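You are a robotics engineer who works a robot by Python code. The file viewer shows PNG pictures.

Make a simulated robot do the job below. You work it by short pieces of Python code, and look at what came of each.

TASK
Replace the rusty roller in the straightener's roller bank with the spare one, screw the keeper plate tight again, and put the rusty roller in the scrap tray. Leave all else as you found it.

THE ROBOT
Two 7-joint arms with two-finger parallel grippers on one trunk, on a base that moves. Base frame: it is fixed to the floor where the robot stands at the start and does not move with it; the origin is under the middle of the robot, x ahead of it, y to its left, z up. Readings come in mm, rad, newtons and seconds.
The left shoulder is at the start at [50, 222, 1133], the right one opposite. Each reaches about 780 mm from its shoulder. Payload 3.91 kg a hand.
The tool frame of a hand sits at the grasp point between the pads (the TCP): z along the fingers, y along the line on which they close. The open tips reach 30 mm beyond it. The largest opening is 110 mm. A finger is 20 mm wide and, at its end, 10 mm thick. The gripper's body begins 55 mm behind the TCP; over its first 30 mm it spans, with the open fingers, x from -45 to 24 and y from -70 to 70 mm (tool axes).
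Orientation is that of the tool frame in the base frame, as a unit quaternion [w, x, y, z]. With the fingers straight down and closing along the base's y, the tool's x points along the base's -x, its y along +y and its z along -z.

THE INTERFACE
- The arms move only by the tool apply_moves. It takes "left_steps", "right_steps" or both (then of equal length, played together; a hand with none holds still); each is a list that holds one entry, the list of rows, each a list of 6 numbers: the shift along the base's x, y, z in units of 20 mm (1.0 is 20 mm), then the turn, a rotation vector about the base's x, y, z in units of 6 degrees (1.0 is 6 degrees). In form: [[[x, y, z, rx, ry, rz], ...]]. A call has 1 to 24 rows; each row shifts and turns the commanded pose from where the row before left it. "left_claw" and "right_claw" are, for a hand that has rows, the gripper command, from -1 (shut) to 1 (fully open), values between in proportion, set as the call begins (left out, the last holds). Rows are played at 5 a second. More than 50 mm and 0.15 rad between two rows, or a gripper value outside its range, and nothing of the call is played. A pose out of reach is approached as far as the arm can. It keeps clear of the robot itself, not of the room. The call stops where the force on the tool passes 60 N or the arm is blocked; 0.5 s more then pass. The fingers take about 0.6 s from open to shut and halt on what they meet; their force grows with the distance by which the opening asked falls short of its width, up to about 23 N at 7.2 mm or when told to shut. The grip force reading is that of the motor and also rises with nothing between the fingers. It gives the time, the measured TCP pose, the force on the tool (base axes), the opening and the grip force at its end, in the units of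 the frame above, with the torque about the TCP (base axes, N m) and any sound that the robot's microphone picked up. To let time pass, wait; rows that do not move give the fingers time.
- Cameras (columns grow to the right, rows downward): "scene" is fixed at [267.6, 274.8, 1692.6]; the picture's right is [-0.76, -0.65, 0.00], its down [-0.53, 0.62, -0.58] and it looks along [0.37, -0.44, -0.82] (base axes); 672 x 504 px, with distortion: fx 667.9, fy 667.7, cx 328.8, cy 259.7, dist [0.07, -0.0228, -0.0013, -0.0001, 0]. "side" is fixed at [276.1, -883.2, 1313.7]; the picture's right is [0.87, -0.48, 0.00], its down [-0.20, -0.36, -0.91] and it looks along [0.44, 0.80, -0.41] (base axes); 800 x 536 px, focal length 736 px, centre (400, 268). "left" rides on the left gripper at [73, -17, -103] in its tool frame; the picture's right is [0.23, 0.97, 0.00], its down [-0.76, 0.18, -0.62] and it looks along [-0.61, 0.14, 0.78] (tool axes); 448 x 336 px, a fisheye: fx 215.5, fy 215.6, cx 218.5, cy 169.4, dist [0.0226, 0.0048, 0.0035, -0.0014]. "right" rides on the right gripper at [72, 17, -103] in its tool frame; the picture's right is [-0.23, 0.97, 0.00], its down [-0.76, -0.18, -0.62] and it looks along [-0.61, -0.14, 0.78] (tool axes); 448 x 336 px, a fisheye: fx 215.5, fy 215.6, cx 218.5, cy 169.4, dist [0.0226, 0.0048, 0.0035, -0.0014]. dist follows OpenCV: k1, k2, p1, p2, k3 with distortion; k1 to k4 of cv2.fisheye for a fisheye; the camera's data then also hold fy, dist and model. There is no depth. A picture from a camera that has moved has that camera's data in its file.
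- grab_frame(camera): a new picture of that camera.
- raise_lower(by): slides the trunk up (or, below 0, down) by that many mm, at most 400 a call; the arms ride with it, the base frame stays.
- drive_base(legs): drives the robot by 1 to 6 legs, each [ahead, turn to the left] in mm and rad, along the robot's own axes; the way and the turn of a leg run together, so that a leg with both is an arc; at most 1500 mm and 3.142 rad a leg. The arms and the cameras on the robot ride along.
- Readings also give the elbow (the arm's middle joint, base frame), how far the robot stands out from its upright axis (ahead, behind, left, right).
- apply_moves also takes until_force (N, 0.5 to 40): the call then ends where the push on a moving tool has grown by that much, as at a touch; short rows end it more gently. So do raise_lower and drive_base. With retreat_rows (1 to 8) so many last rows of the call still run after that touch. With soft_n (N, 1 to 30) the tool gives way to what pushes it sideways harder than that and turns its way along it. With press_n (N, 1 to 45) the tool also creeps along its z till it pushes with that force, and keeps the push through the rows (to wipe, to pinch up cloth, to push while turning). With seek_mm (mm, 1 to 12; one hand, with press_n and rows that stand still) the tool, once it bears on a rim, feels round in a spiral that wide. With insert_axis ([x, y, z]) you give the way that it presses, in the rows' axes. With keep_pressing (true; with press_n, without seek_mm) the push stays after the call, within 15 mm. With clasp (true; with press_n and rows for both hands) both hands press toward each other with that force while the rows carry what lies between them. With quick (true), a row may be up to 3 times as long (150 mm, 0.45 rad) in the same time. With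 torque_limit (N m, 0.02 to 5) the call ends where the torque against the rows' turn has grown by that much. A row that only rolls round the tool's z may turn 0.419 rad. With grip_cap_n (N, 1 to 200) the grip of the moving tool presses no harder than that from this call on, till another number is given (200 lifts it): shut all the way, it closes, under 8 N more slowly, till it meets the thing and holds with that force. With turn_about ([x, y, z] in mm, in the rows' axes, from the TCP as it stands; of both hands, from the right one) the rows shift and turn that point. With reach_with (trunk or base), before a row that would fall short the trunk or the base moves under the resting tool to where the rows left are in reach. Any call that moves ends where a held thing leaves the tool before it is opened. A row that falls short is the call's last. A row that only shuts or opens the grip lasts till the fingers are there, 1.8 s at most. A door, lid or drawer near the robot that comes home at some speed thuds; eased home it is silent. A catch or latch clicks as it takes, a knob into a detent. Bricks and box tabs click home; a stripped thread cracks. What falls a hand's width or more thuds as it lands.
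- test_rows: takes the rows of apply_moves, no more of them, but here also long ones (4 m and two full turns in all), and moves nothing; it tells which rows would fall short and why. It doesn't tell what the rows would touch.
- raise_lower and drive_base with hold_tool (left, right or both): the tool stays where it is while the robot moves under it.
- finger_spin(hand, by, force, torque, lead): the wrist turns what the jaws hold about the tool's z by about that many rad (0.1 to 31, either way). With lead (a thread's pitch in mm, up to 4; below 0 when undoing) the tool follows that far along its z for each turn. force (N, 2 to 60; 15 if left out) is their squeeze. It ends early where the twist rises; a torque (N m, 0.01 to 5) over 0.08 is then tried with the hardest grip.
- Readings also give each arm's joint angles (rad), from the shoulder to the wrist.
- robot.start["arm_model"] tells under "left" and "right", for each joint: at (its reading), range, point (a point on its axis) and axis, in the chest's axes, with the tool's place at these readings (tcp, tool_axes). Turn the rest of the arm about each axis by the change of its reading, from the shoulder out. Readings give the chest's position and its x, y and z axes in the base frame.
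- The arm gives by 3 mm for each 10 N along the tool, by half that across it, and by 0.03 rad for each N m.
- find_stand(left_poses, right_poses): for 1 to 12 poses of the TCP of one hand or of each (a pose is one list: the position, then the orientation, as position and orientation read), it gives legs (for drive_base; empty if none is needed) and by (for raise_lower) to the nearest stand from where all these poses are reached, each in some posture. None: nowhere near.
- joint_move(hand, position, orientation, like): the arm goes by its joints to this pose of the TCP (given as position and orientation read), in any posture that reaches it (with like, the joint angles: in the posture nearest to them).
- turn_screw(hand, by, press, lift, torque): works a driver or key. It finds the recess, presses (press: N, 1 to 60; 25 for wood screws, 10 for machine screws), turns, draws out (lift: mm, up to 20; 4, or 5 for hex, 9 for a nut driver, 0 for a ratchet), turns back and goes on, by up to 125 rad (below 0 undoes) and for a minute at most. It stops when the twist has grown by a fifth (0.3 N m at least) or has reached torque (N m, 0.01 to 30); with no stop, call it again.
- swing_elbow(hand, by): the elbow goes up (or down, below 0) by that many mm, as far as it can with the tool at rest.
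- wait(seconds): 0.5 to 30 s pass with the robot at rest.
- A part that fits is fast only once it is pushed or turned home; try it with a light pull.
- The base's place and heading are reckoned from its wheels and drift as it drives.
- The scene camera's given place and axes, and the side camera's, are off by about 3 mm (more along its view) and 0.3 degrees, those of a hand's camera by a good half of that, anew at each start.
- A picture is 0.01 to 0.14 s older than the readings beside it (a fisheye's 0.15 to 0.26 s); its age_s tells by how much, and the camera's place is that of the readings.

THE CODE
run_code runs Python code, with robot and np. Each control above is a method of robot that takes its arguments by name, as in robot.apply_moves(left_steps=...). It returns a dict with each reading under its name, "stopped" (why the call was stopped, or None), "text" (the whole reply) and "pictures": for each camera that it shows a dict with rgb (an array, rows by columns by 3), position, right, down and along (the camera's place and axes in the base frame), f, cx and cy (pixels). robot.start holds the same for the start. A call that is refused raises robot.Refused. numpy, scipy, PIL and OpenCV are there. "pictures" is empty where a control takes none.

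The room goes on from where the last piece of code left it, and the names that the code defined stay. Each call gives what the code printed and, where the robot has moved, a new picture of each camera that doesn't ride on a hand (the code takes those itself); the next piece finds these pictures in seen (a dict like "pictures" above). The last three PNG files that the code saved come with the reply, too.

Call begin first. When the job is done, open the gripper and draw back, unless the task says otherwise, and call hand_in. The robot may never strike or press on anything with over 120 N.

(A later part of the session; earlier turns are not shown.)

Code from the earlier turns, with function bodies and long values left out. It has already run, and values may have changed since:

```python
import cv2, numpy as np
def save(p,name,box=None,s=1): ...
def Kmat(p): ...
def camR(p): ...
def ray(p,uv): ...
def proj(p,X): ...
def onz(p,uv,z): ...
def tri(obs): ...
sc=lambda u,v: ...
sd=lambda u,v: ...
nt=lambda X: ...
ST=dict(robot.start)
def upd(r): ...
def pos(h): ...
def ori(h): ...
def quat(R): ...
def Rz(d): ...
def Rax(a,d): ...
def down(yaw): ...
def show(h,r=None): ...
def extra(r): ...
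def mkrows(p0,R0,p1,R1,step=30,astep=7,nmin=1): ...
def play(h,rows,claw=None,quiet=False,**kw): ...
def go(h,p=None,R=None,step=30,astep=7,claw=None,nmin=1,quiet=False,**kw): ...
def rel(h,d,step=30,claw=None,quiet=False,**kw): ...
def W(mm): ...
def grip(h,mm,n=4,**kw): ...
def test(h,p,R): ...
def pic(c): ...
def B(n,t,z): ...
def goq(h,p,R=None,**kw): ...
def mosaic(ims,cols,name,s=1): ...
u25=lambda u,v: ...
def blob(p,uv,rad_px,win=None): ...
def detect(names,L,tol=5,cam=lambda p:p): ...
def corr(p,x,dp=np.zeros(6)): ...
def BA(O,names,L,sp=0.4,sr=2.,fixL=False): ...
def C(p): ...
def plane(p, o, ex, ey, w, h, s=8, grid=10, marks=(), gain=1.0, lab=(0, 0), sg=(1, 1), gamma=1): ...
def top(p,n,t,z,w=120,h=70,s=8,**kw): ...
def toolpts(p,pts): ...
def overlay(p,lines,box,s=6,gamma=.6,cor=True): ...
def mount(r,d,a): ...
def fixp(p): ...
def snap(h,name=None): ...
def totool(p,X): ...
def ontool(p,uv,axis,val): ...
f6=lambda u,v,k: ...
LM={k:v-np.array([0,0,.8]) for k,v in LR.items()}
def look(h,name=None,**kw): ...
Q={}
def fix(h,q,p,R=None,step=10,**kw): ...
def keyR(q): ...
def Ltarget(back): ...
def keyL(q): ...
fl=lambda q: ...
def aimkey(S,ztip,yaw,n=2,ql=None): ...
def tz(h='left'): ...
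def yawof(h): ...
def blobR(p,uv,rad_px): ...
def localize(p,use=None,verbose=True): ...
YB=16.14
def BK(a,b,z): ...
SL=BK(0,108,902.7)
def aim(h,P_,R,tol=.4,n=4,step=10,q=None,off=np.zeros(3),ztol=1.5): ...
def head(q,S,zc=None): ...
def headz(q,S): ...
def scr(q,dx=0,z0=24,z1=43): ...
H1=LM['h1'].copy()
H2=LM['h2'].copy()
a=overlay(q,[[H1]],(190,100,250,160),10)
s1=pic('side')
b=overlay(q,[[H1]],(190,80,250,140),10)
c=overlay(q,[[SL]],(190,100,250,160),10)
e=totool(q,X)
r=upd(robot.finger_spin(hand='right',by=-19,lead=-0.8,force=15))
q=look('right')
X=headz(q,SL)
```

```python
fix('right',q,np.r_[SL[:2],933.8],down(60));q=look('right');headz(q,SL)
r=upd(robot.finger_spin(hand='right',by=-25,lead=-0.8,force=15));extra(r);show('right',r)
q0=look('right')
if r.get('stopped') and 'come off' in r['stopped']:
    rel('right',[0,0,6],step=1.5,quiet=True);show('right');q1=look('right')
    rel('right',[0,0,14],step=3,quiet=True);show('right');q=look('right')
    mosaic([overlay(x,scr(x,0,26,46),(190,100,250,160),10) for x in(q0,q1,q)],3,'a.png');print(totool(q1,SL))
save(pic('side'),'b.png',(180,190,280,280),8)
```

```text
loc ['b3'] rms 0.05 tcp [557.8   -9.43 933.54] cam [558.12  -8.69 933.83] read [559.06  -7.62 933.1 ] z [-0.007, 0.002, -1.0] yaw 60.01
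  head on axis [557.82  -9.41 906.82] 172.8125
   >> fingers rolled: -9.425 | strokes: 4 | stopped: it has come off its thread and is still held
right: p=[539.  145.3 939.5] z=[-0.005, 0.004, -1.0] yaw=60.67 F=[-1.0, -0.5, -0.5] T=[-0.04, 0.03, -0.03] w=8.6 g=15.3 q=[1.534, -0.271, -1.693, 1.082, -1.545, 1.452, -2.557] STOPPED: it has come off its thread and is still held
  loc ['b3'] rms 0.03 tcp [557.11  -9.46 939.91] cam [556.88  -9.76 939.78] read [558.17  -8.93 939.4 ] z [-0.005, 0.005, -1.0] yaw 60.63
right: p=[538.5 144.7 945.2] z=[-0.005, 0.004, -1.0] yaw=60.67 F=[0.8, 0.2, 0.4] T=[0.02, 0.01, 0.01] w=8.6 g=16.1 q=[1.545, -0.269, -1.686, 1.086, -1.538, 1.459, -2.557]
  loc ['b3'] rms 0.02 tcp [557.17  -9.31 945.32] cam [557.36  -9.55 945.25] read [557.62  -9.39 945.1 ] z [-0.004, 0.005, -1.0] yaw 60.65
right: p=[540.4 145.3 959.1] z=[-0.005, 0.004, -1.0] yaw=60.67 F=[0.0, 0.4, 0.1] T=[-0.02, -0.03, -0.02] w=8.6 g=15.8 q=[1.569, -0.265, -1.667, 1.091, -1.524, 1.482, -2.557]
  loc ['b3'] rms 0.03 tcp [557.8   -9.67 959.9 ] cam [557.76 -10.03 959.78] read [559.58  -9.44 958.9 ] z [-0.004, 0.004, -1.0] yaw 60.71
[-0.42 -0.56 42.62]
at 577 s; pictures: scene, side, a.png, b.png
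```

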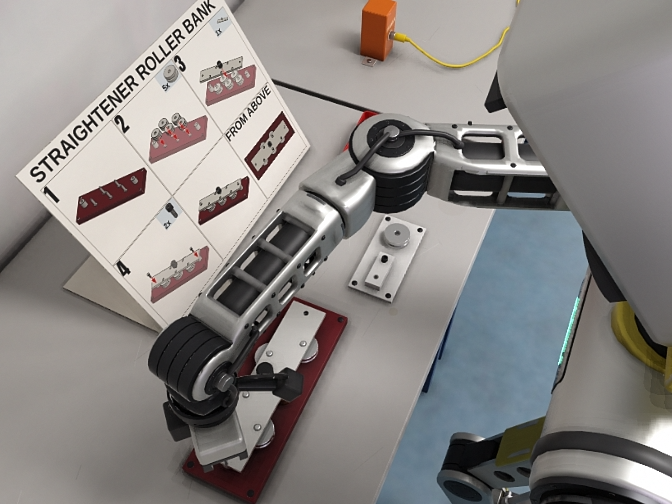

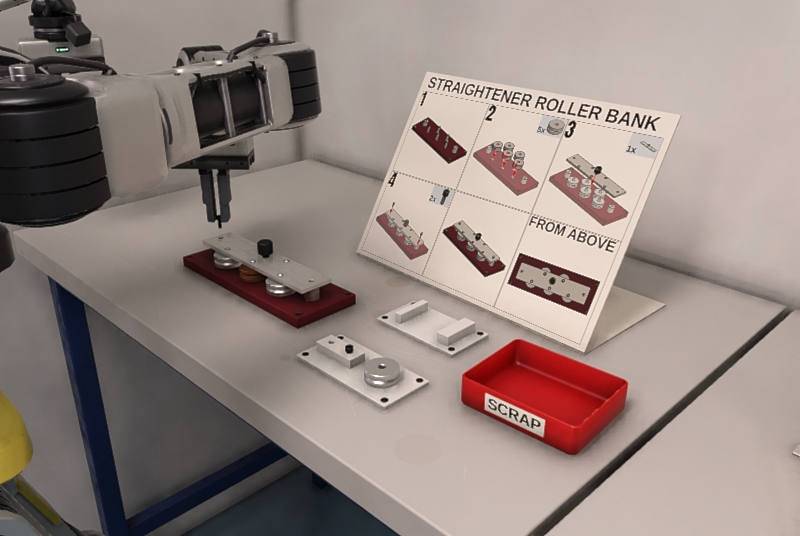

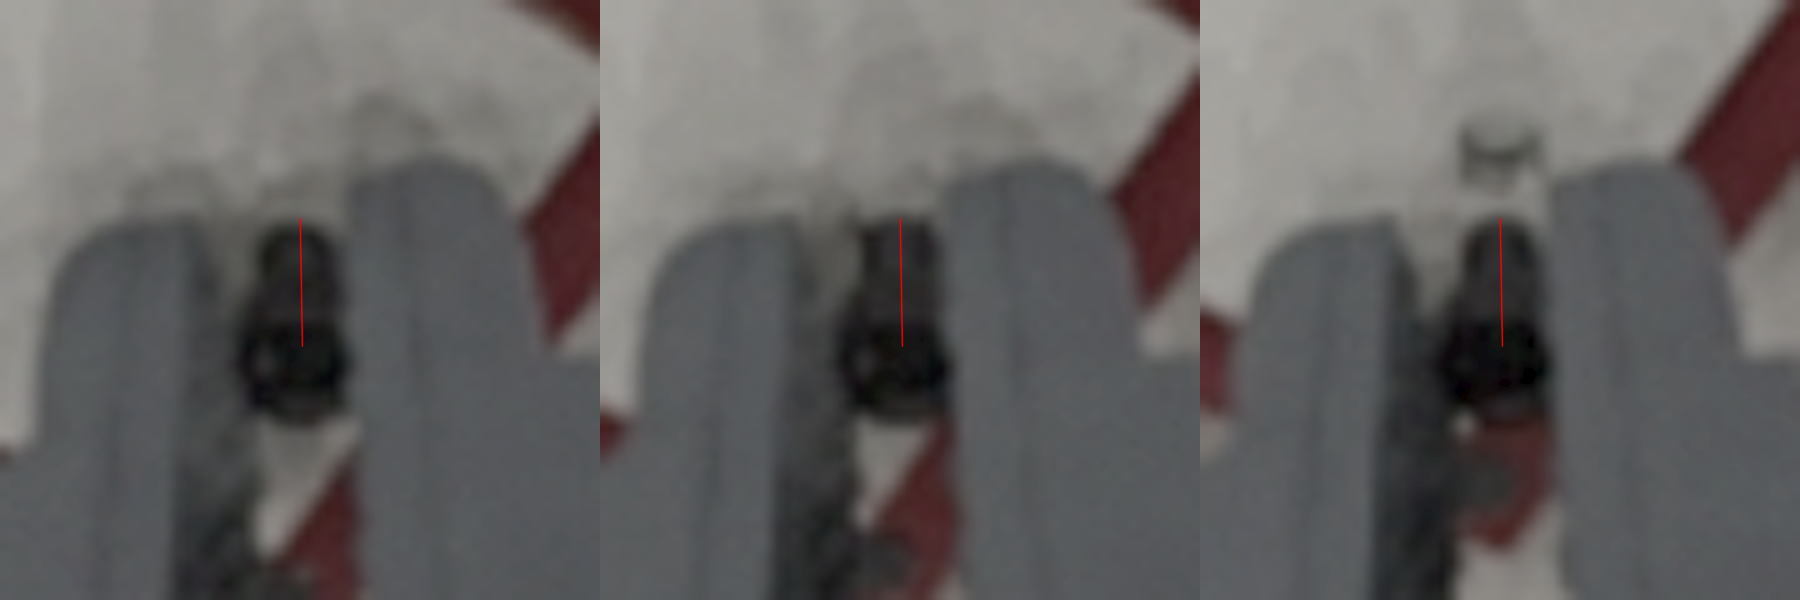

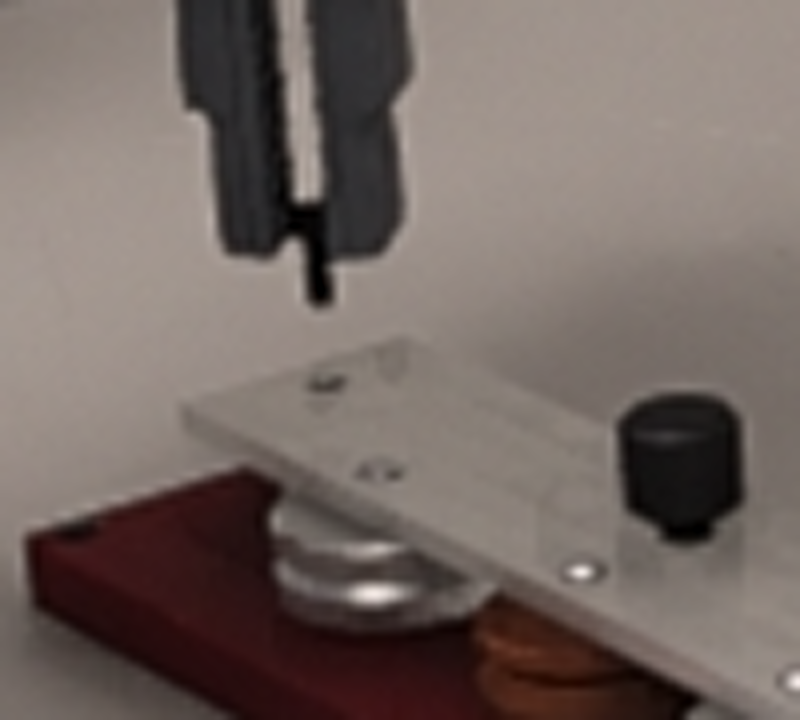

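```python
STIP=np.array([-.5,0,44.])
rel('right',[0,0,30],quiet=True)
goq('right',np.r_[H2[:2],985],down(55))
goq('right',np.r_[H2[:2],945],down(55))
LM.pop('h2')
q=aim('right',H2+[0,0,4],down(55),off=STIP,tol=.45,n=6,ztol=2);q=look('right')
save(overlay(q,scr(q,-.5,24,44)+[[H2]],(190,100,250,160),12),'a.png');save(pic('side'),'b.png',(290,290,390,390),8)
```

```text
aim err [-0.31 -0.42  0.13] [ 0.1  -0.15  0.13]
   aim err [ 0.7  -0.07  0.24] [-0.13  0.2   0.08]
   aim err [-0.81  0.06  0.22] [ 0.06 -0.09  0.06]
   aim err [0.17 0.21 0.23] [ 0.12 -0.23  0.07]
  loc ['s1', 's2', 's3', 's4', 'b1'] rms 0.20 tcp [ 498.23 -336.73  924.92] cam [ 496.85 -337.16  925.54] read [ 499.65 -337.01  923.8 ] z [0.004, 0.002, -1.0] yaw 55.10
at 587 s; pictures: scene, side, a.png, b.png
```

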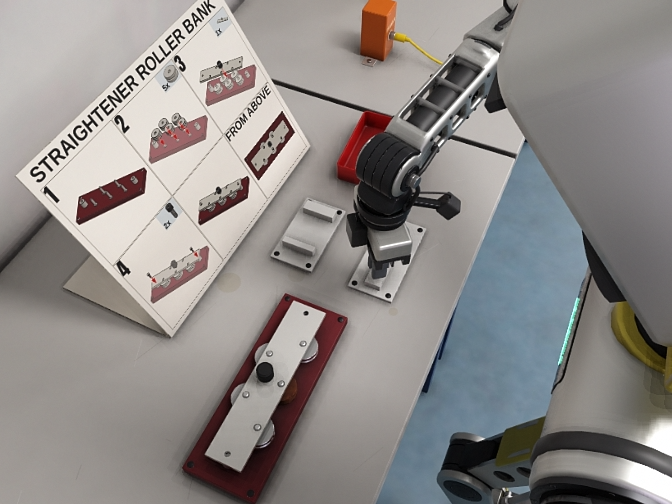

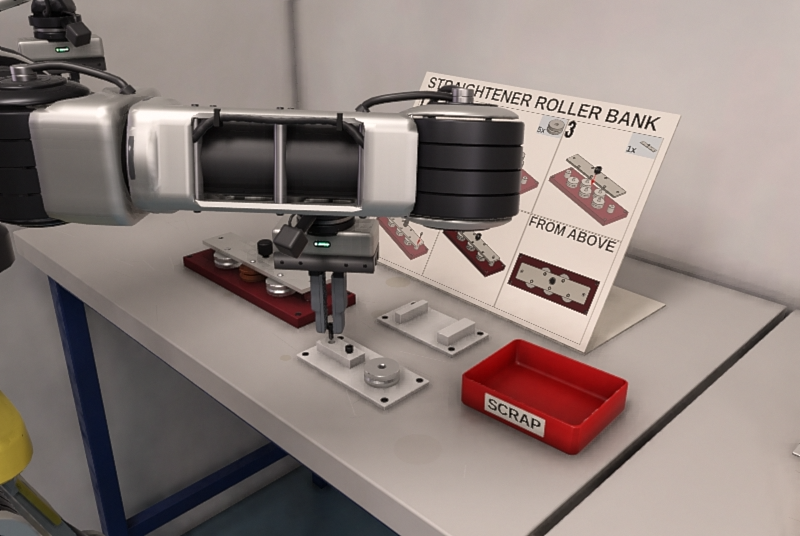

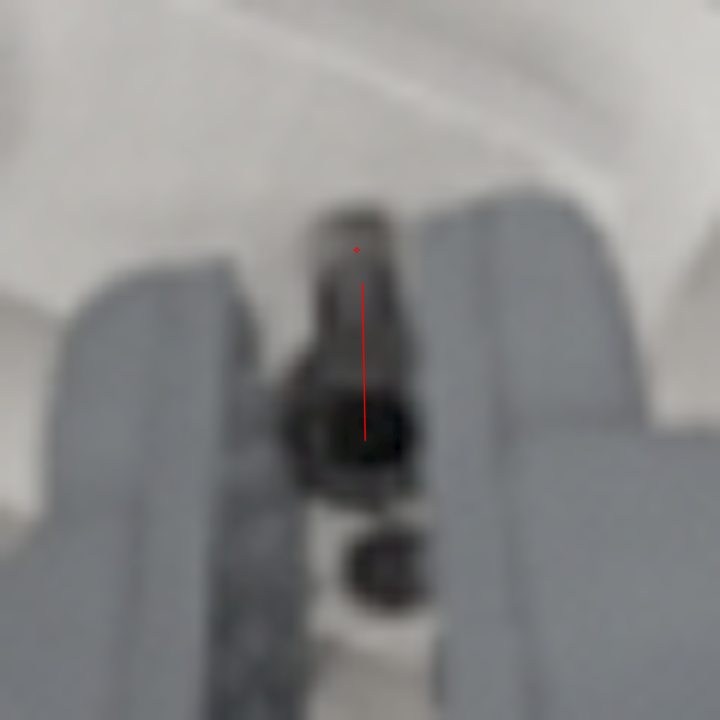

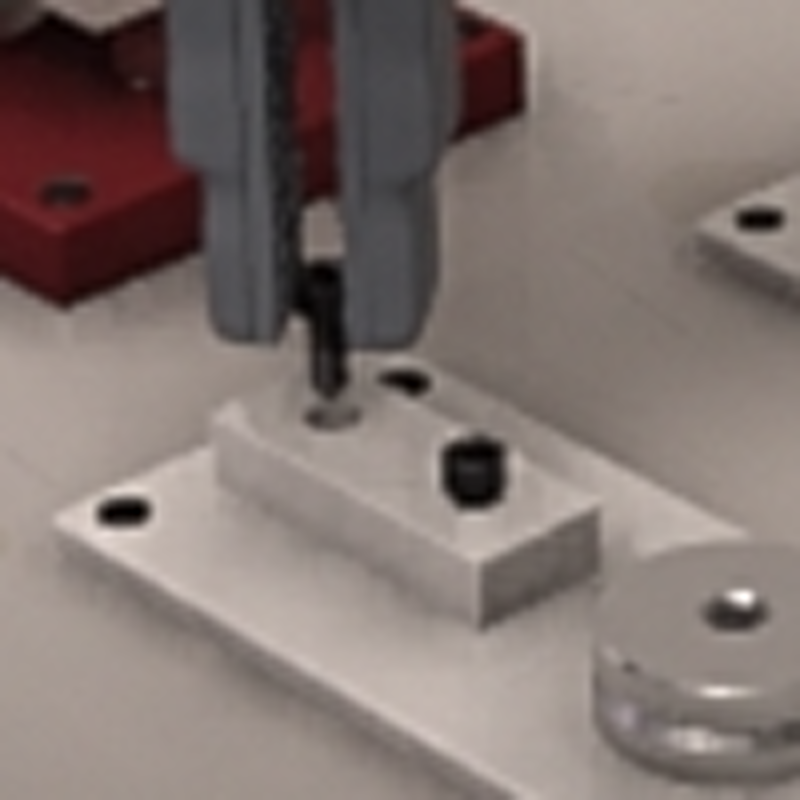

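```python
r=rel('right',[0,0,-20],step=.9,until_force=2.5)
q=look('right');print(ST['right_ft_force'])
if q['tcp'][2]<912:
    grip('right',20,n=4,quiet=True);q=look('right','park2');save(pic('side'),'b.png',(290,290,390,390),8)
    rel('right',[0,0,25],step=6,quiet=True);rel('right',[0,0,50],quiet=True)
    goq('right',BK(5,0,985),down(16),claw=W(50));q=look('right','kn0')
    goq('right',BK(5,0,965),down(-74),astep=8);q=look('right','kn1')
    mosaic([top(Q[k],560,-117,z,70,70,10) for k in('kn0','kn1') for z in (901,925)],2,'a.png')
```

```text
>> right joints allow a turn about the tool's z of: [5.585, -0.524] | stopped in row 20 (right hand): the force on the tool changed by as much as was asked; the commanded pose now lies on the row's line, as far along as the tool got
right: p=[ 572.  -186.4  909.4] z=[-0.002, -0.001, -1.0] yaw=54.51 F=[-0.3, -0.1, 0.4] T=[0.02, 0.02, 0.0] w=8.6 g=15.8 q=[1.517, 0.885, -1.796, 2.157, -1.749, 1.37, -2.506] STOPPED: stopped in row 20 (right hand): the force on the tool changed by as much as was asked; the commanded pose now lies on the row's line, as far along as the tool got
  loc ['s1', 's2', 's3', 's4'] rms 0.14 tcp [ 497.57 -336.83  908.57] cam [ 497.37 -335.53  909.64] read [ 498.45 -336.87  909.4 ] z [-0.002, -0.002, -1.0] yaw 54.56
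[-0.3, 0.5, 0.5]
  loc ['s1', 's2', 's3', 's4'] rms 0.10 tcp [ 497.72 -336.96  908.47] cam [ 497.37 -335.52  909.64] read [ 498.45 -336.87  909.4 ] z [-0.002, -0.001, -1.0] yaw 54.51
  loc ['s2', 's4', 'k2', 'b1', 'b3'] rms 0.10 tcp [ 563.21 -117.19  984.11] cam [ 561.99 -117.59  984.35] read [ 563.99 -117.75  983.8 ] z [0.0, -0.005, -1.0] yaw 16.25
  loc [] rms 0.00 tcp [ 560.98 -116.02  965.64] cam [ 560.98 -116.02  965.64] read [ 562.61 -115.69  965.4 ] z [-0.0, 0.001, -1.0] yaw -74.06
at 601 s; pictures: scene, side, b.png, a.png
```

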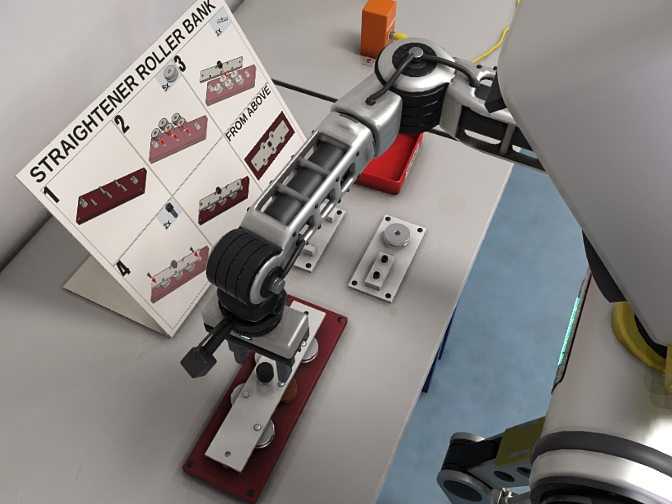

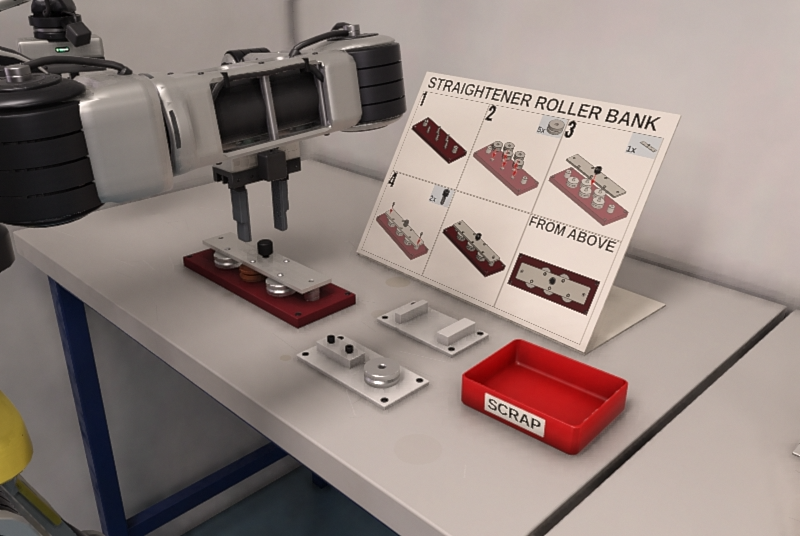

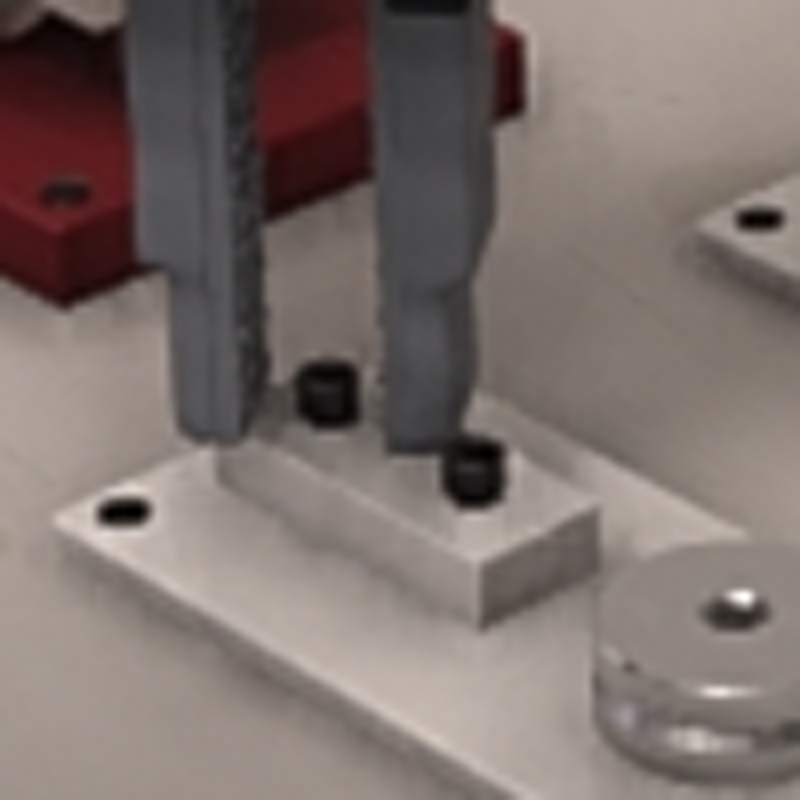

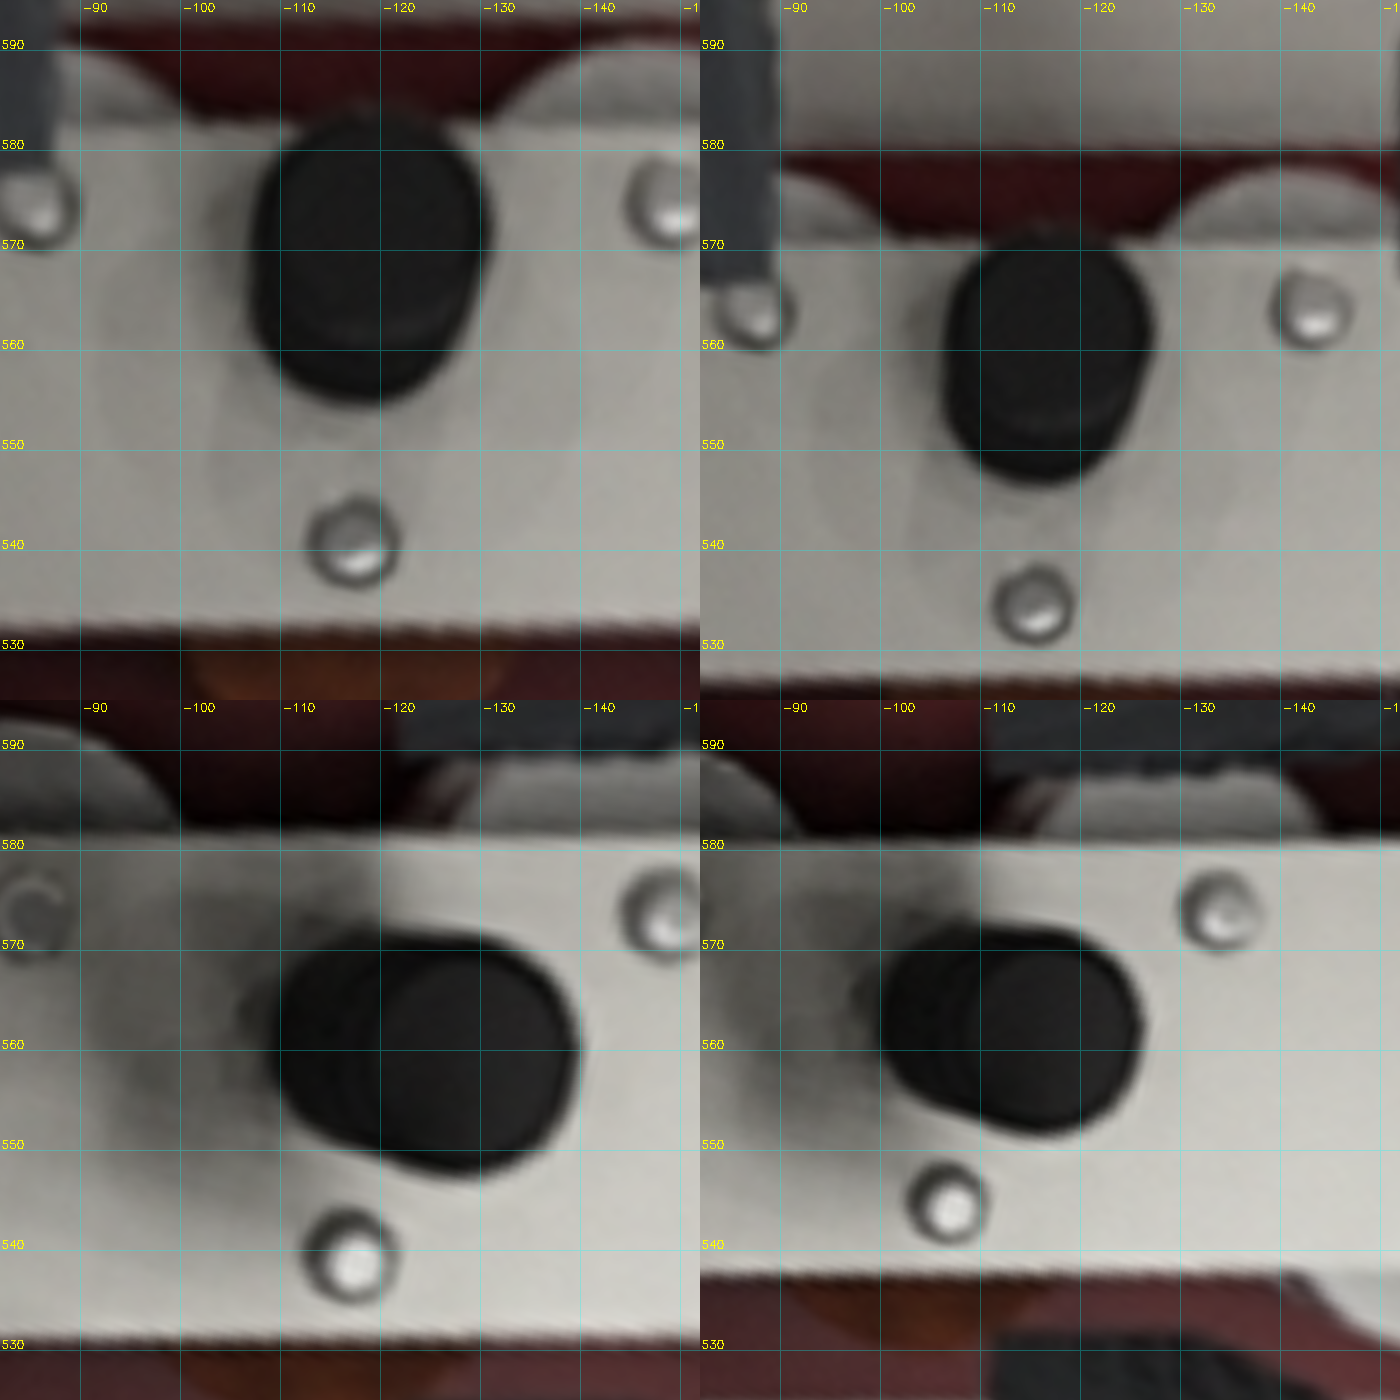

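```python
goq('right',BK(5,0,970),down(YB),astep=8,claw=W(34))
q=aim('right',BK(5,0,958),down(YB),tol=.8,n=3)
q=aim('right',BK(5,0,934.5),down(YB),tol=.5,n=4,step=5,q=q,ztol=.9);show('right');q=look('right','kpre')
play('right',[[0.]*6]*4,W(23),quiet=True,grip_cap_n=200)
play('right',[[0.]*6]*6,-1,grip_cap_n=200)
q=look('right','kgrip');show('right')
mosaic([overlay(Q['kpre'],[],(0,20,448,220),3,gamma=.8),overlay(q,[],(0,20,448,220),3,gamma=.8)],1,'a.png')
```

```text
aim err [ 0.64 -0.31 -0.24] [0.06 0.21 0.17]
   aim err [-0.26  0.58 -0.25] [0.06 0.25 0.2 ]
   aim err [-0.1   0.02 -0.18] [-0.14 -0.17 -0.16]
right: p=[572.9  44.  934.8] z=[0.004, 0.001, -1.0] yaw=15.98 F=[0.1, -0.5, 0.8] T=[0.01, 0.02, 0.02] w=33.7 g=0.1 q=[1.553, 0.103, -1.723, 1.503, -1.581, 1.417, -1.726]
  loc ['s2', 's4', 'k2', 'k4', 'b1', 'b3'] rms 0.14 tcp [ 562.82 -117.14  934.3 ] cam [ 562.37 -116.46  933.95] read [ 562.83 -115.65  934.8 ] z [0.003, -0.002, -1.0] yaw 15.99
   >> right joints allow a turn about the tool's z of: [4.712, -1.222]
right: p=[572.9  44.  934.8] z=[0.004, 0.001, -1.0] yaw=15.98 F=[-0.3, 0.9, 0.6] T=[0.02, 0.03, 0.01] w=20.8 g=22.5 q=[1.553, 0.103, -1.723, 1.504, -1.581, 1.417, -1.726]
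  loc ['s2', 's4', 'k2', 'k4', 'b1', 'b3'] rms 0.14 tcp [ 562.78 -117.18  934.22] cam [ 562.26 -116.49  933.95] read [ 562.83 -115.65  934.8 ] z [0.003, -0.002, -1.0] yaw 15.99
right: p=[572.9  44.  934.8] z=[0.004, 0.001, -1.0] yaw=15.98 F=[0.7, -1.0, 0.9] T=[0.01, 0.0, 0.02] w=20.8 g=23.3 q=[1.553, 0.103, -1.723, 1.504, -1.581, 1.417, -1.726]
at 612 s; pictures: scene, side, a.png
```

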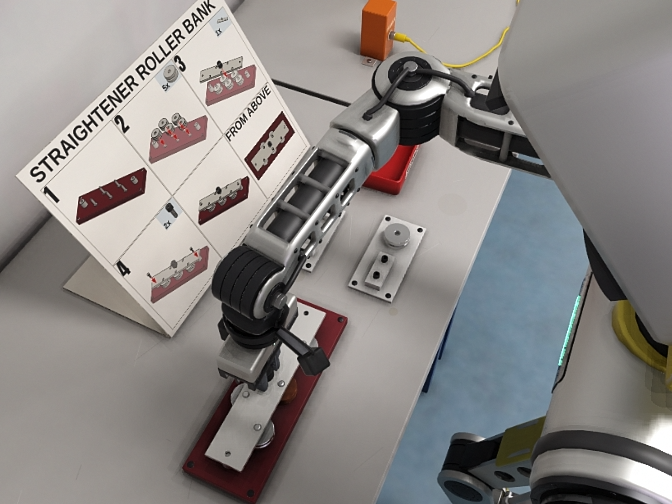

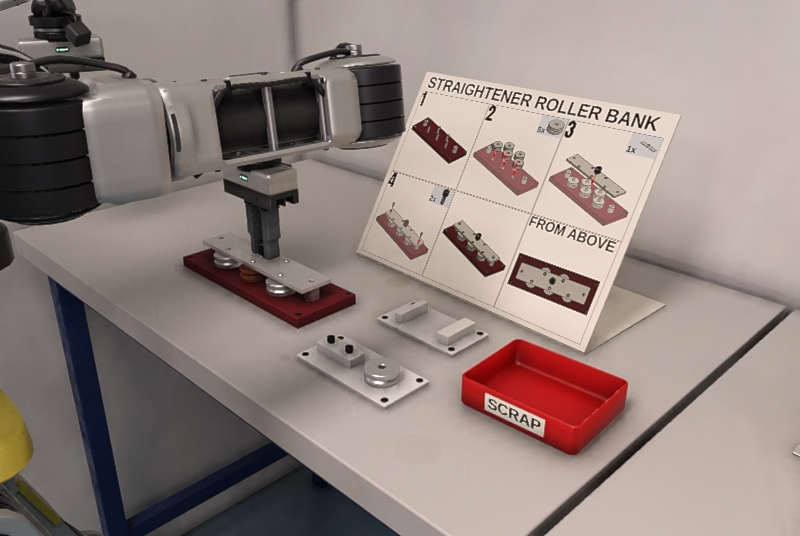

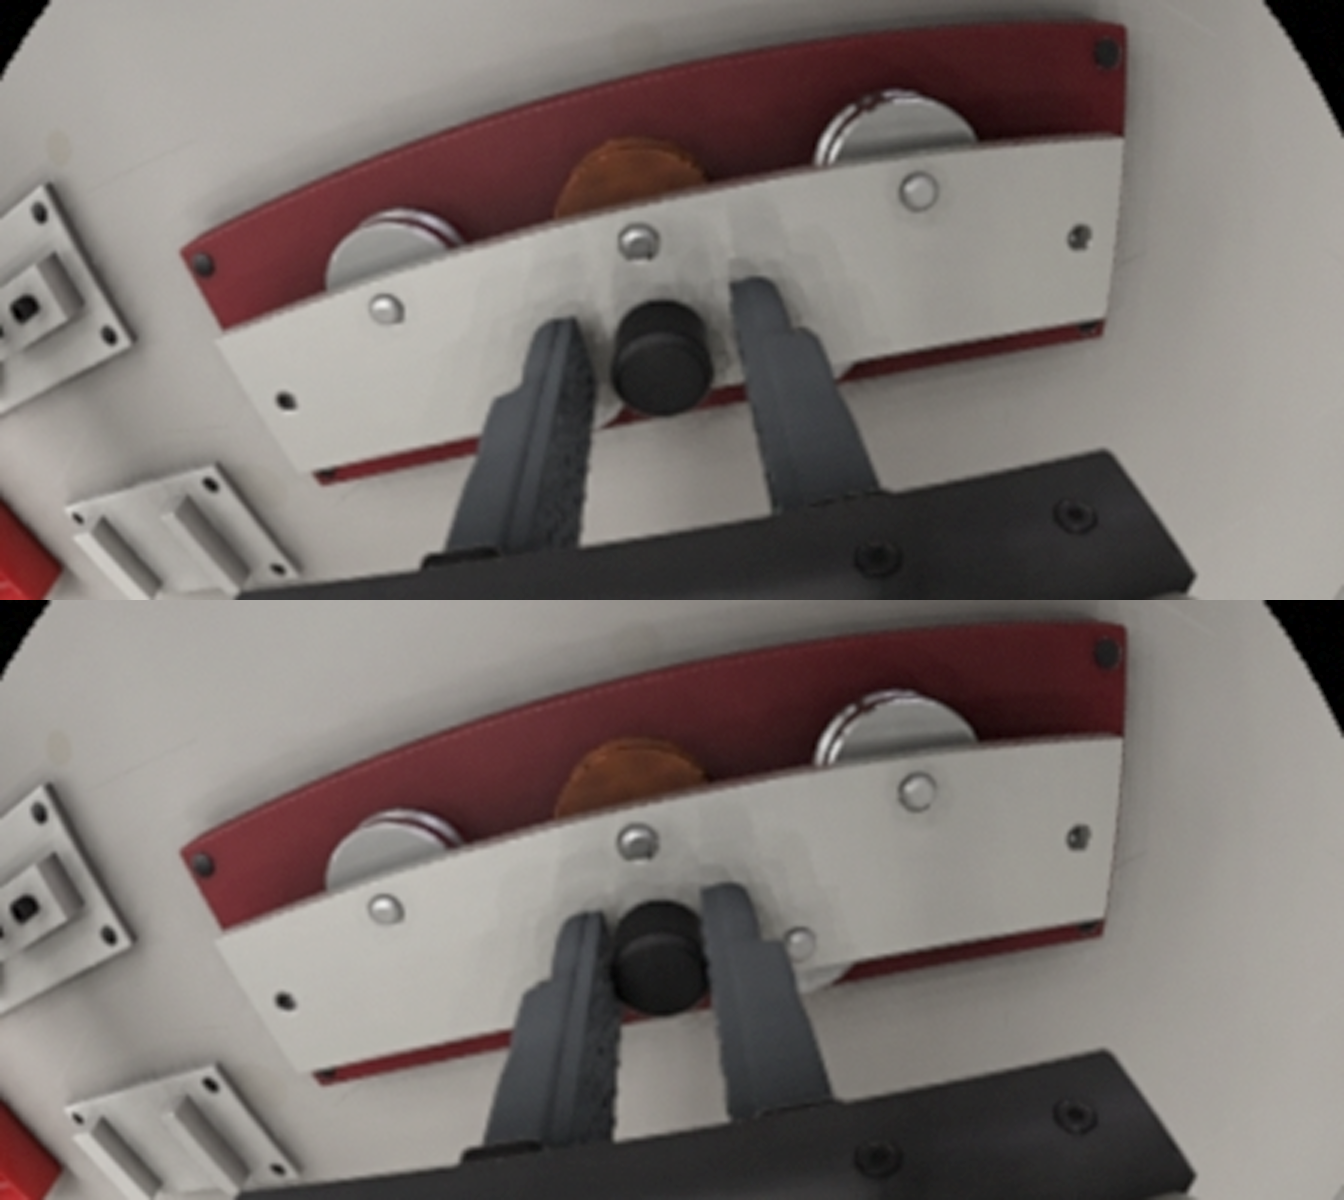

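```python
r=rel('right',[0,0,10],step=1,until_force=12);q=look('right','kup1');show('right')
if not r.get('stopped'):
    r=rel('right',[0,0,25],step=3,quiet=True);q=look('right','kup2');show('right')
mosaic([overlay(Q['kup1'],[],(0,20,448,220),3,gamma=.8),overlay(q,[],(0,20,448,220),3,gamma=.8)],1,'a.png');save(pic('side'),'b.png',(170,190,370,340),6)
```

```text
>> right joints allow a turn about the tool's z of: [4.712, -1.222]
right: p=[574.   43.6 943.7] z=[0.004, 0.001, -1.0] yaw=15.98 F=[-0.2, -0.8, -1.7] T=[0.02, -0.01, 0.0] w=20.8 g=22.8 q=[1.569, 0.105, -1.709, 1.508, -1.567, 1.433, -1.724]
  loc ['s2', 's4', 'k2', 'k4', 'b1', 'b3'] rms 0.11 tcp [ 563.05 -117.08  943.81] cam [ 563.17 -117.09  943.97] read [ 563.84 -116.46  943.6 ] z [0.003, -0.001, -1.0] yaw 16.00
right: p=[574.1  43.5 943.6] z=[0.004, 0.001, -1.0] yaw=15.98 F=[-0.4, -0.5, -1.6] T=[0.02, -0.01, -0.03] w=20.8 g=23.1 q=[1.569, 0.105, -1.709, 1.508, -1.567, 1.433, -1.724]
  loc ['s2', 's4', 'k2', 'b1', 'b3'] rms 0.08 tcp [ 562.89 -117.15  969.85] cam [ 562.7  -116.1   970.05] read [ 561.95 -117.27  969.9 ] z [0.003, -0.002, -1.0] yaw 15.96
right: p=[572.5  42.2 969.9] z=[0.004, 0.001, -1.0] yaw=15.98 F=[0.0, 0.2, -2.2] T=[0.02, -0.03, -0.01] w=20.8 g=22.8 q=[1.611, 0.112, -1.674, 1.518, -1.529, 1.475, -1.724]
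at 618 s; pictures: scene, side, a.png, b.png
```

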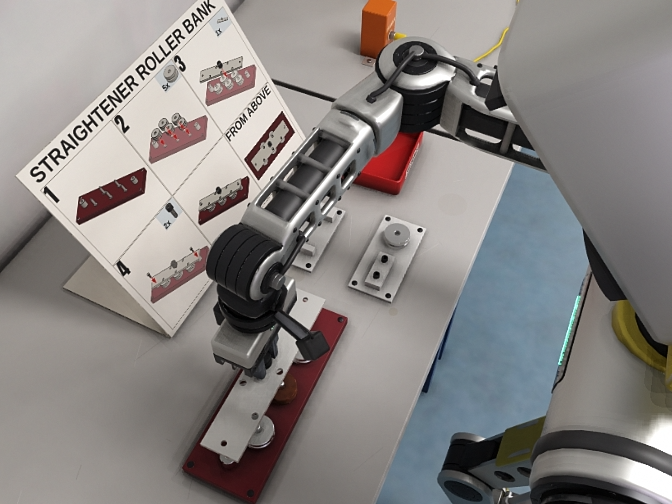

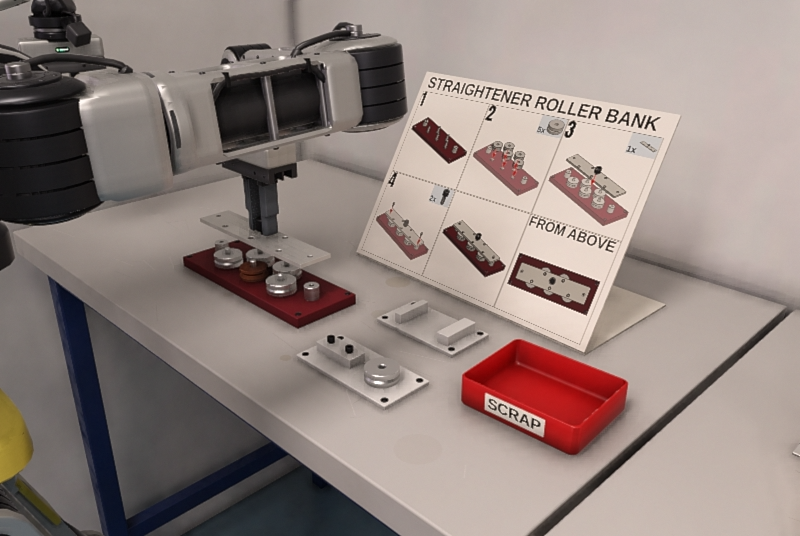

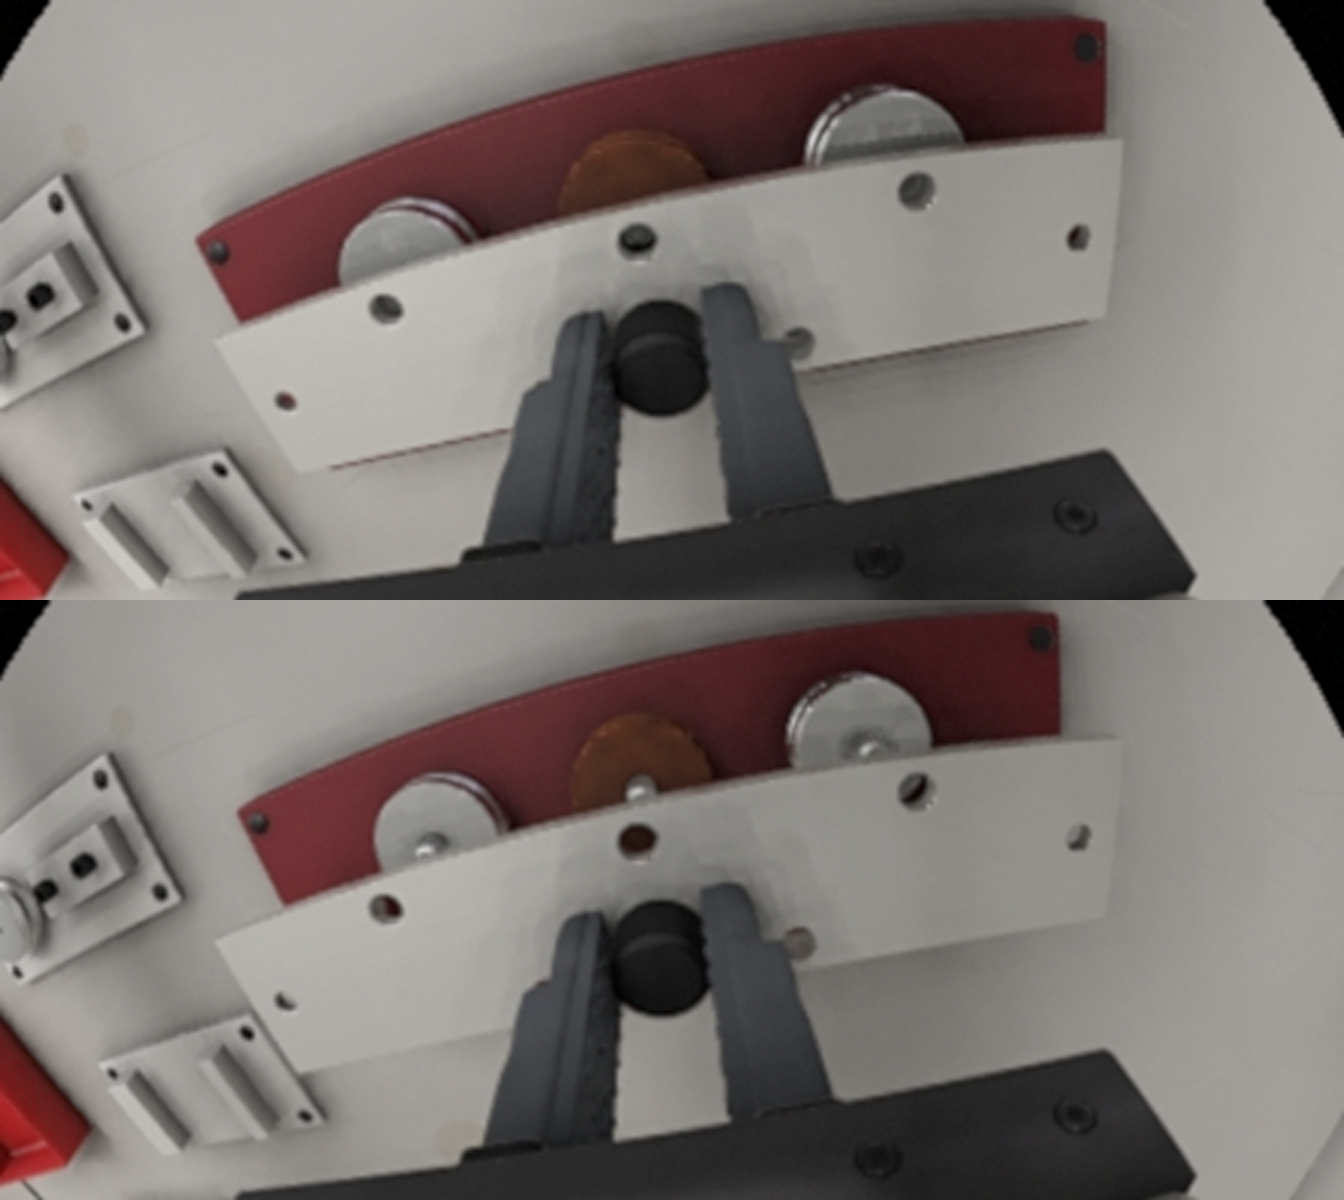

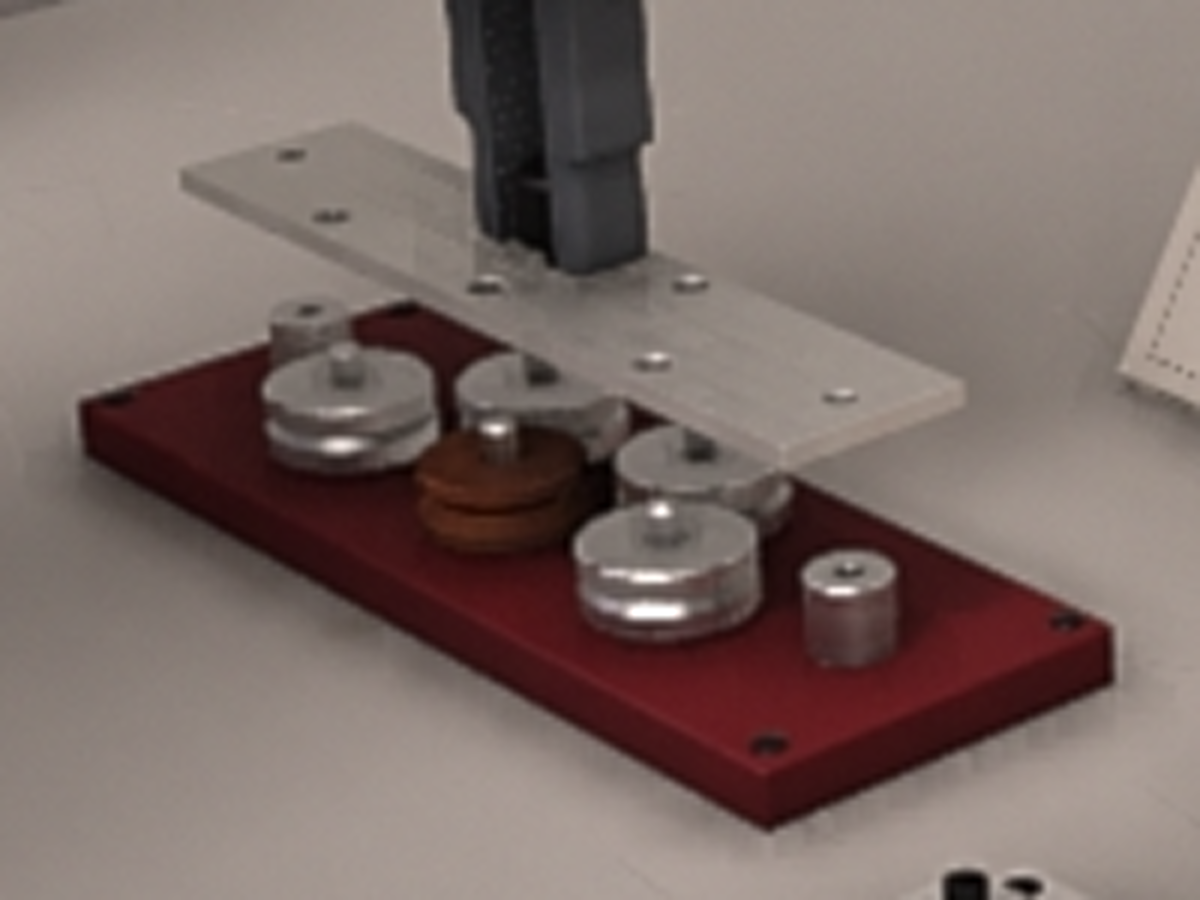

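```python
goq('right',BK(-100,0,970),down(YB),step=15);goq('right',BK(-100,0,912),down(YB),step=12);show('right')
r=rel('right',[0,0,-20],step=1,until_force=3)
q=look('right','kdown');show('right')
save(overlay(q,[],(0,20,448,220),3,gamma=.8),'a.png')
```

```text
right: p=[471.8  15.  912.2] z=[-0.002, 0.002, -1.0] yaw=15.98 F=[-0.2, 0.8, -2.2] T=[0.0, 0.02, -0.01] w=20.8 g=23.3 q=[1.522, 0.108, -1.778, 1.861, -1.676, 1.381, -1.363]
   >> right joints allow a turn about the tool's z of: [4.538, -1.571] | stopped in row 17 (right hand): the force on the tool changed by as much as was asked; the commanded pose now lies on the row's line, as far along as the tool got
right: p=[470.1  14.6 899. ] z=[-0.002, 0.002, -1.0] yaw=15.98 F=[-0.4, -0.8, -1.5] T=[-0.04, -0.01, 0.02] w=20.8 g=23.0 q=[1.501, 0.105, -1.799, 1.852, -1.702, 1.363, -1.361] STOPPED: stopped in row 17 (right hand): the force on the tool changed by as much as was asked; the commanded pose now lies on the row's line, as far along as the tool got
  loc ['s2', 's4'] rms 0.07 tcp [ 457.25 -116.65  899.77] cam [ 457.36 -116.94  900.11] read [ 456.   -115.59  899.1 ] z [-0.003, 0.001, -1.0] yaw 16.00
right: p=[470.2  14.6 899.1] z=[-0.002, 0.002, -1.0] yaw=15.98 F=[0.0, 0.0, -2.1] T=[0.0, -0.01, -0.01] w=20.8 g=23.3 q=[1.501, 0.105, -1.799, 1.852, -1.702, 1.363, -1.361]
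at 625 s; pictures: scene, side, a.png
```

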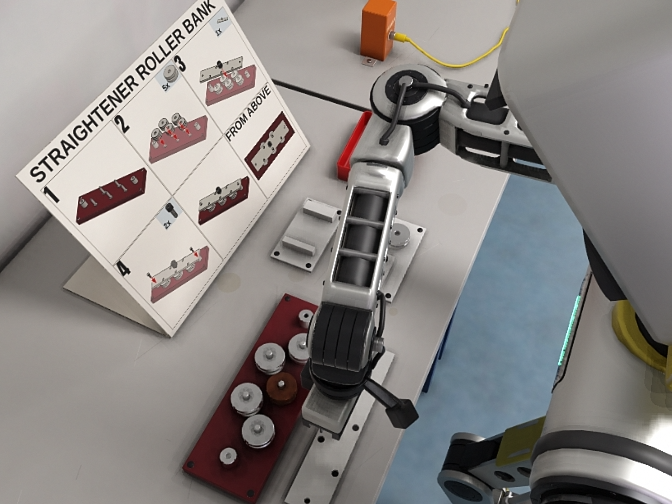

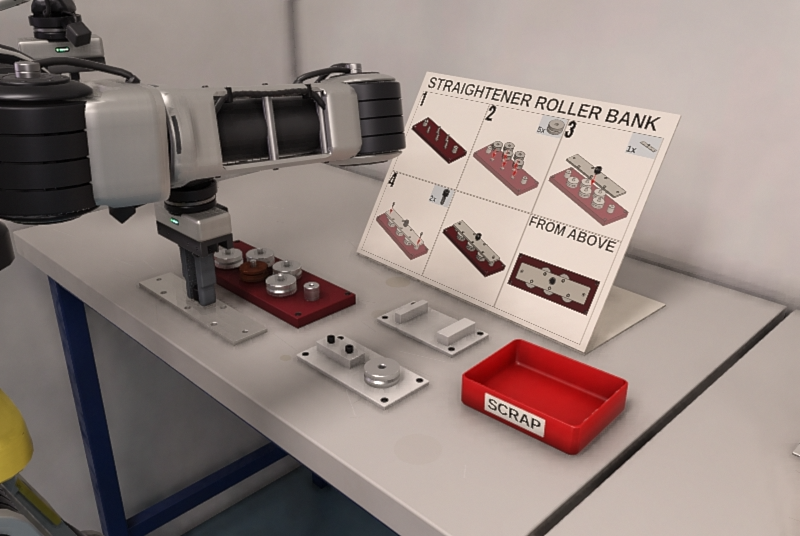

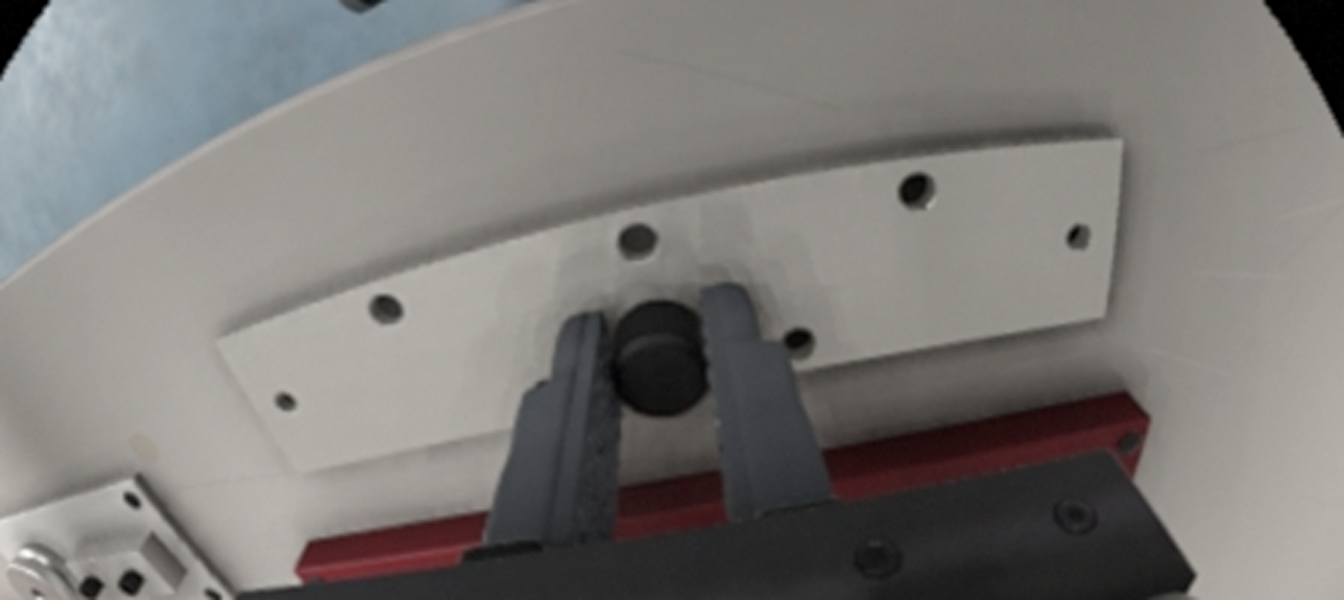

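```python
def settle(h,target,step=.5,n=8):
    for i in range(n):
        play(h,[[0,0,-step/20,0,0,0]]+[[0.]*6]*4,quiet=True);f=ST[h+'_ft_force'];print('  ',pos(h)[2],f)
        if f[2]>target: break
settle('right',-0.3)
grip('right',34,n=4,quiet=True);q=look('right','kdown2');PLATEDOWN=(q['tcp'].copy(),q['R'].copy())
rel('right',[0,0,70],step=12,quiet=True)
goq('right',BK(-10,0,970),down(YB),claw=W(70));look('right','o1')
goq('right',BK(-17,0,965),down(-74),astep=8);look('right','o2')
goq('right',BK(-17,0,975),down(-140),astep=8);look('right','o3')
mosaic([top(Q[k],557,-117,891,270,100,5) for k in('o1','o2','o3')],1,'a.png');save(pic('side'),'b.png',(130,190,370,350),6)
```

```text
898.7 [0.1, 0.1, -0.3]
   898.7 [0.5, -0.2, 2.5]
  loc ['s2', 's4'] rms 0.08 tcp [ 457.33 -116.65  899.72] cam [ 457.48 -116.96  900.02] read [ 456.1  -115.62  899.  ] z [-0.003, 0.001, -1.0] yaw 16.02
  loc ['s2', 's4', 'k2', 'b1', 'b3', 'b4'] rms 0.13 tcp [ 547.16 -117.03  970.35] cam [ 545.87 -116.57  971.12] read [ 548.84 -116.52  971.6 ] z [-0.003, 0.001, -1.0] yaw 16.05
  loc [] rms 0.00 tcp [ 539.71 -118.2   963.69] cam [ 539.71 -118.2   963.69] read [ 540.79 -118.48  963.6 ] z [-0.003, -0.002, -1.0] yaw -74.00
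  loc ['s4', 'k2', 'k4', 'b1', 'b2', 'b3', 'b4'] rms 0.13 tcp [ 539.74 -117.45  975.11] cam [ 540.07 -116.65  974.32] read [ 540.27 -116.67  976.3 ] z [-0.0, 0.002, -1.0] yaw -140.17
at 639 s; pictures: scene, side, a.png, b.png
```

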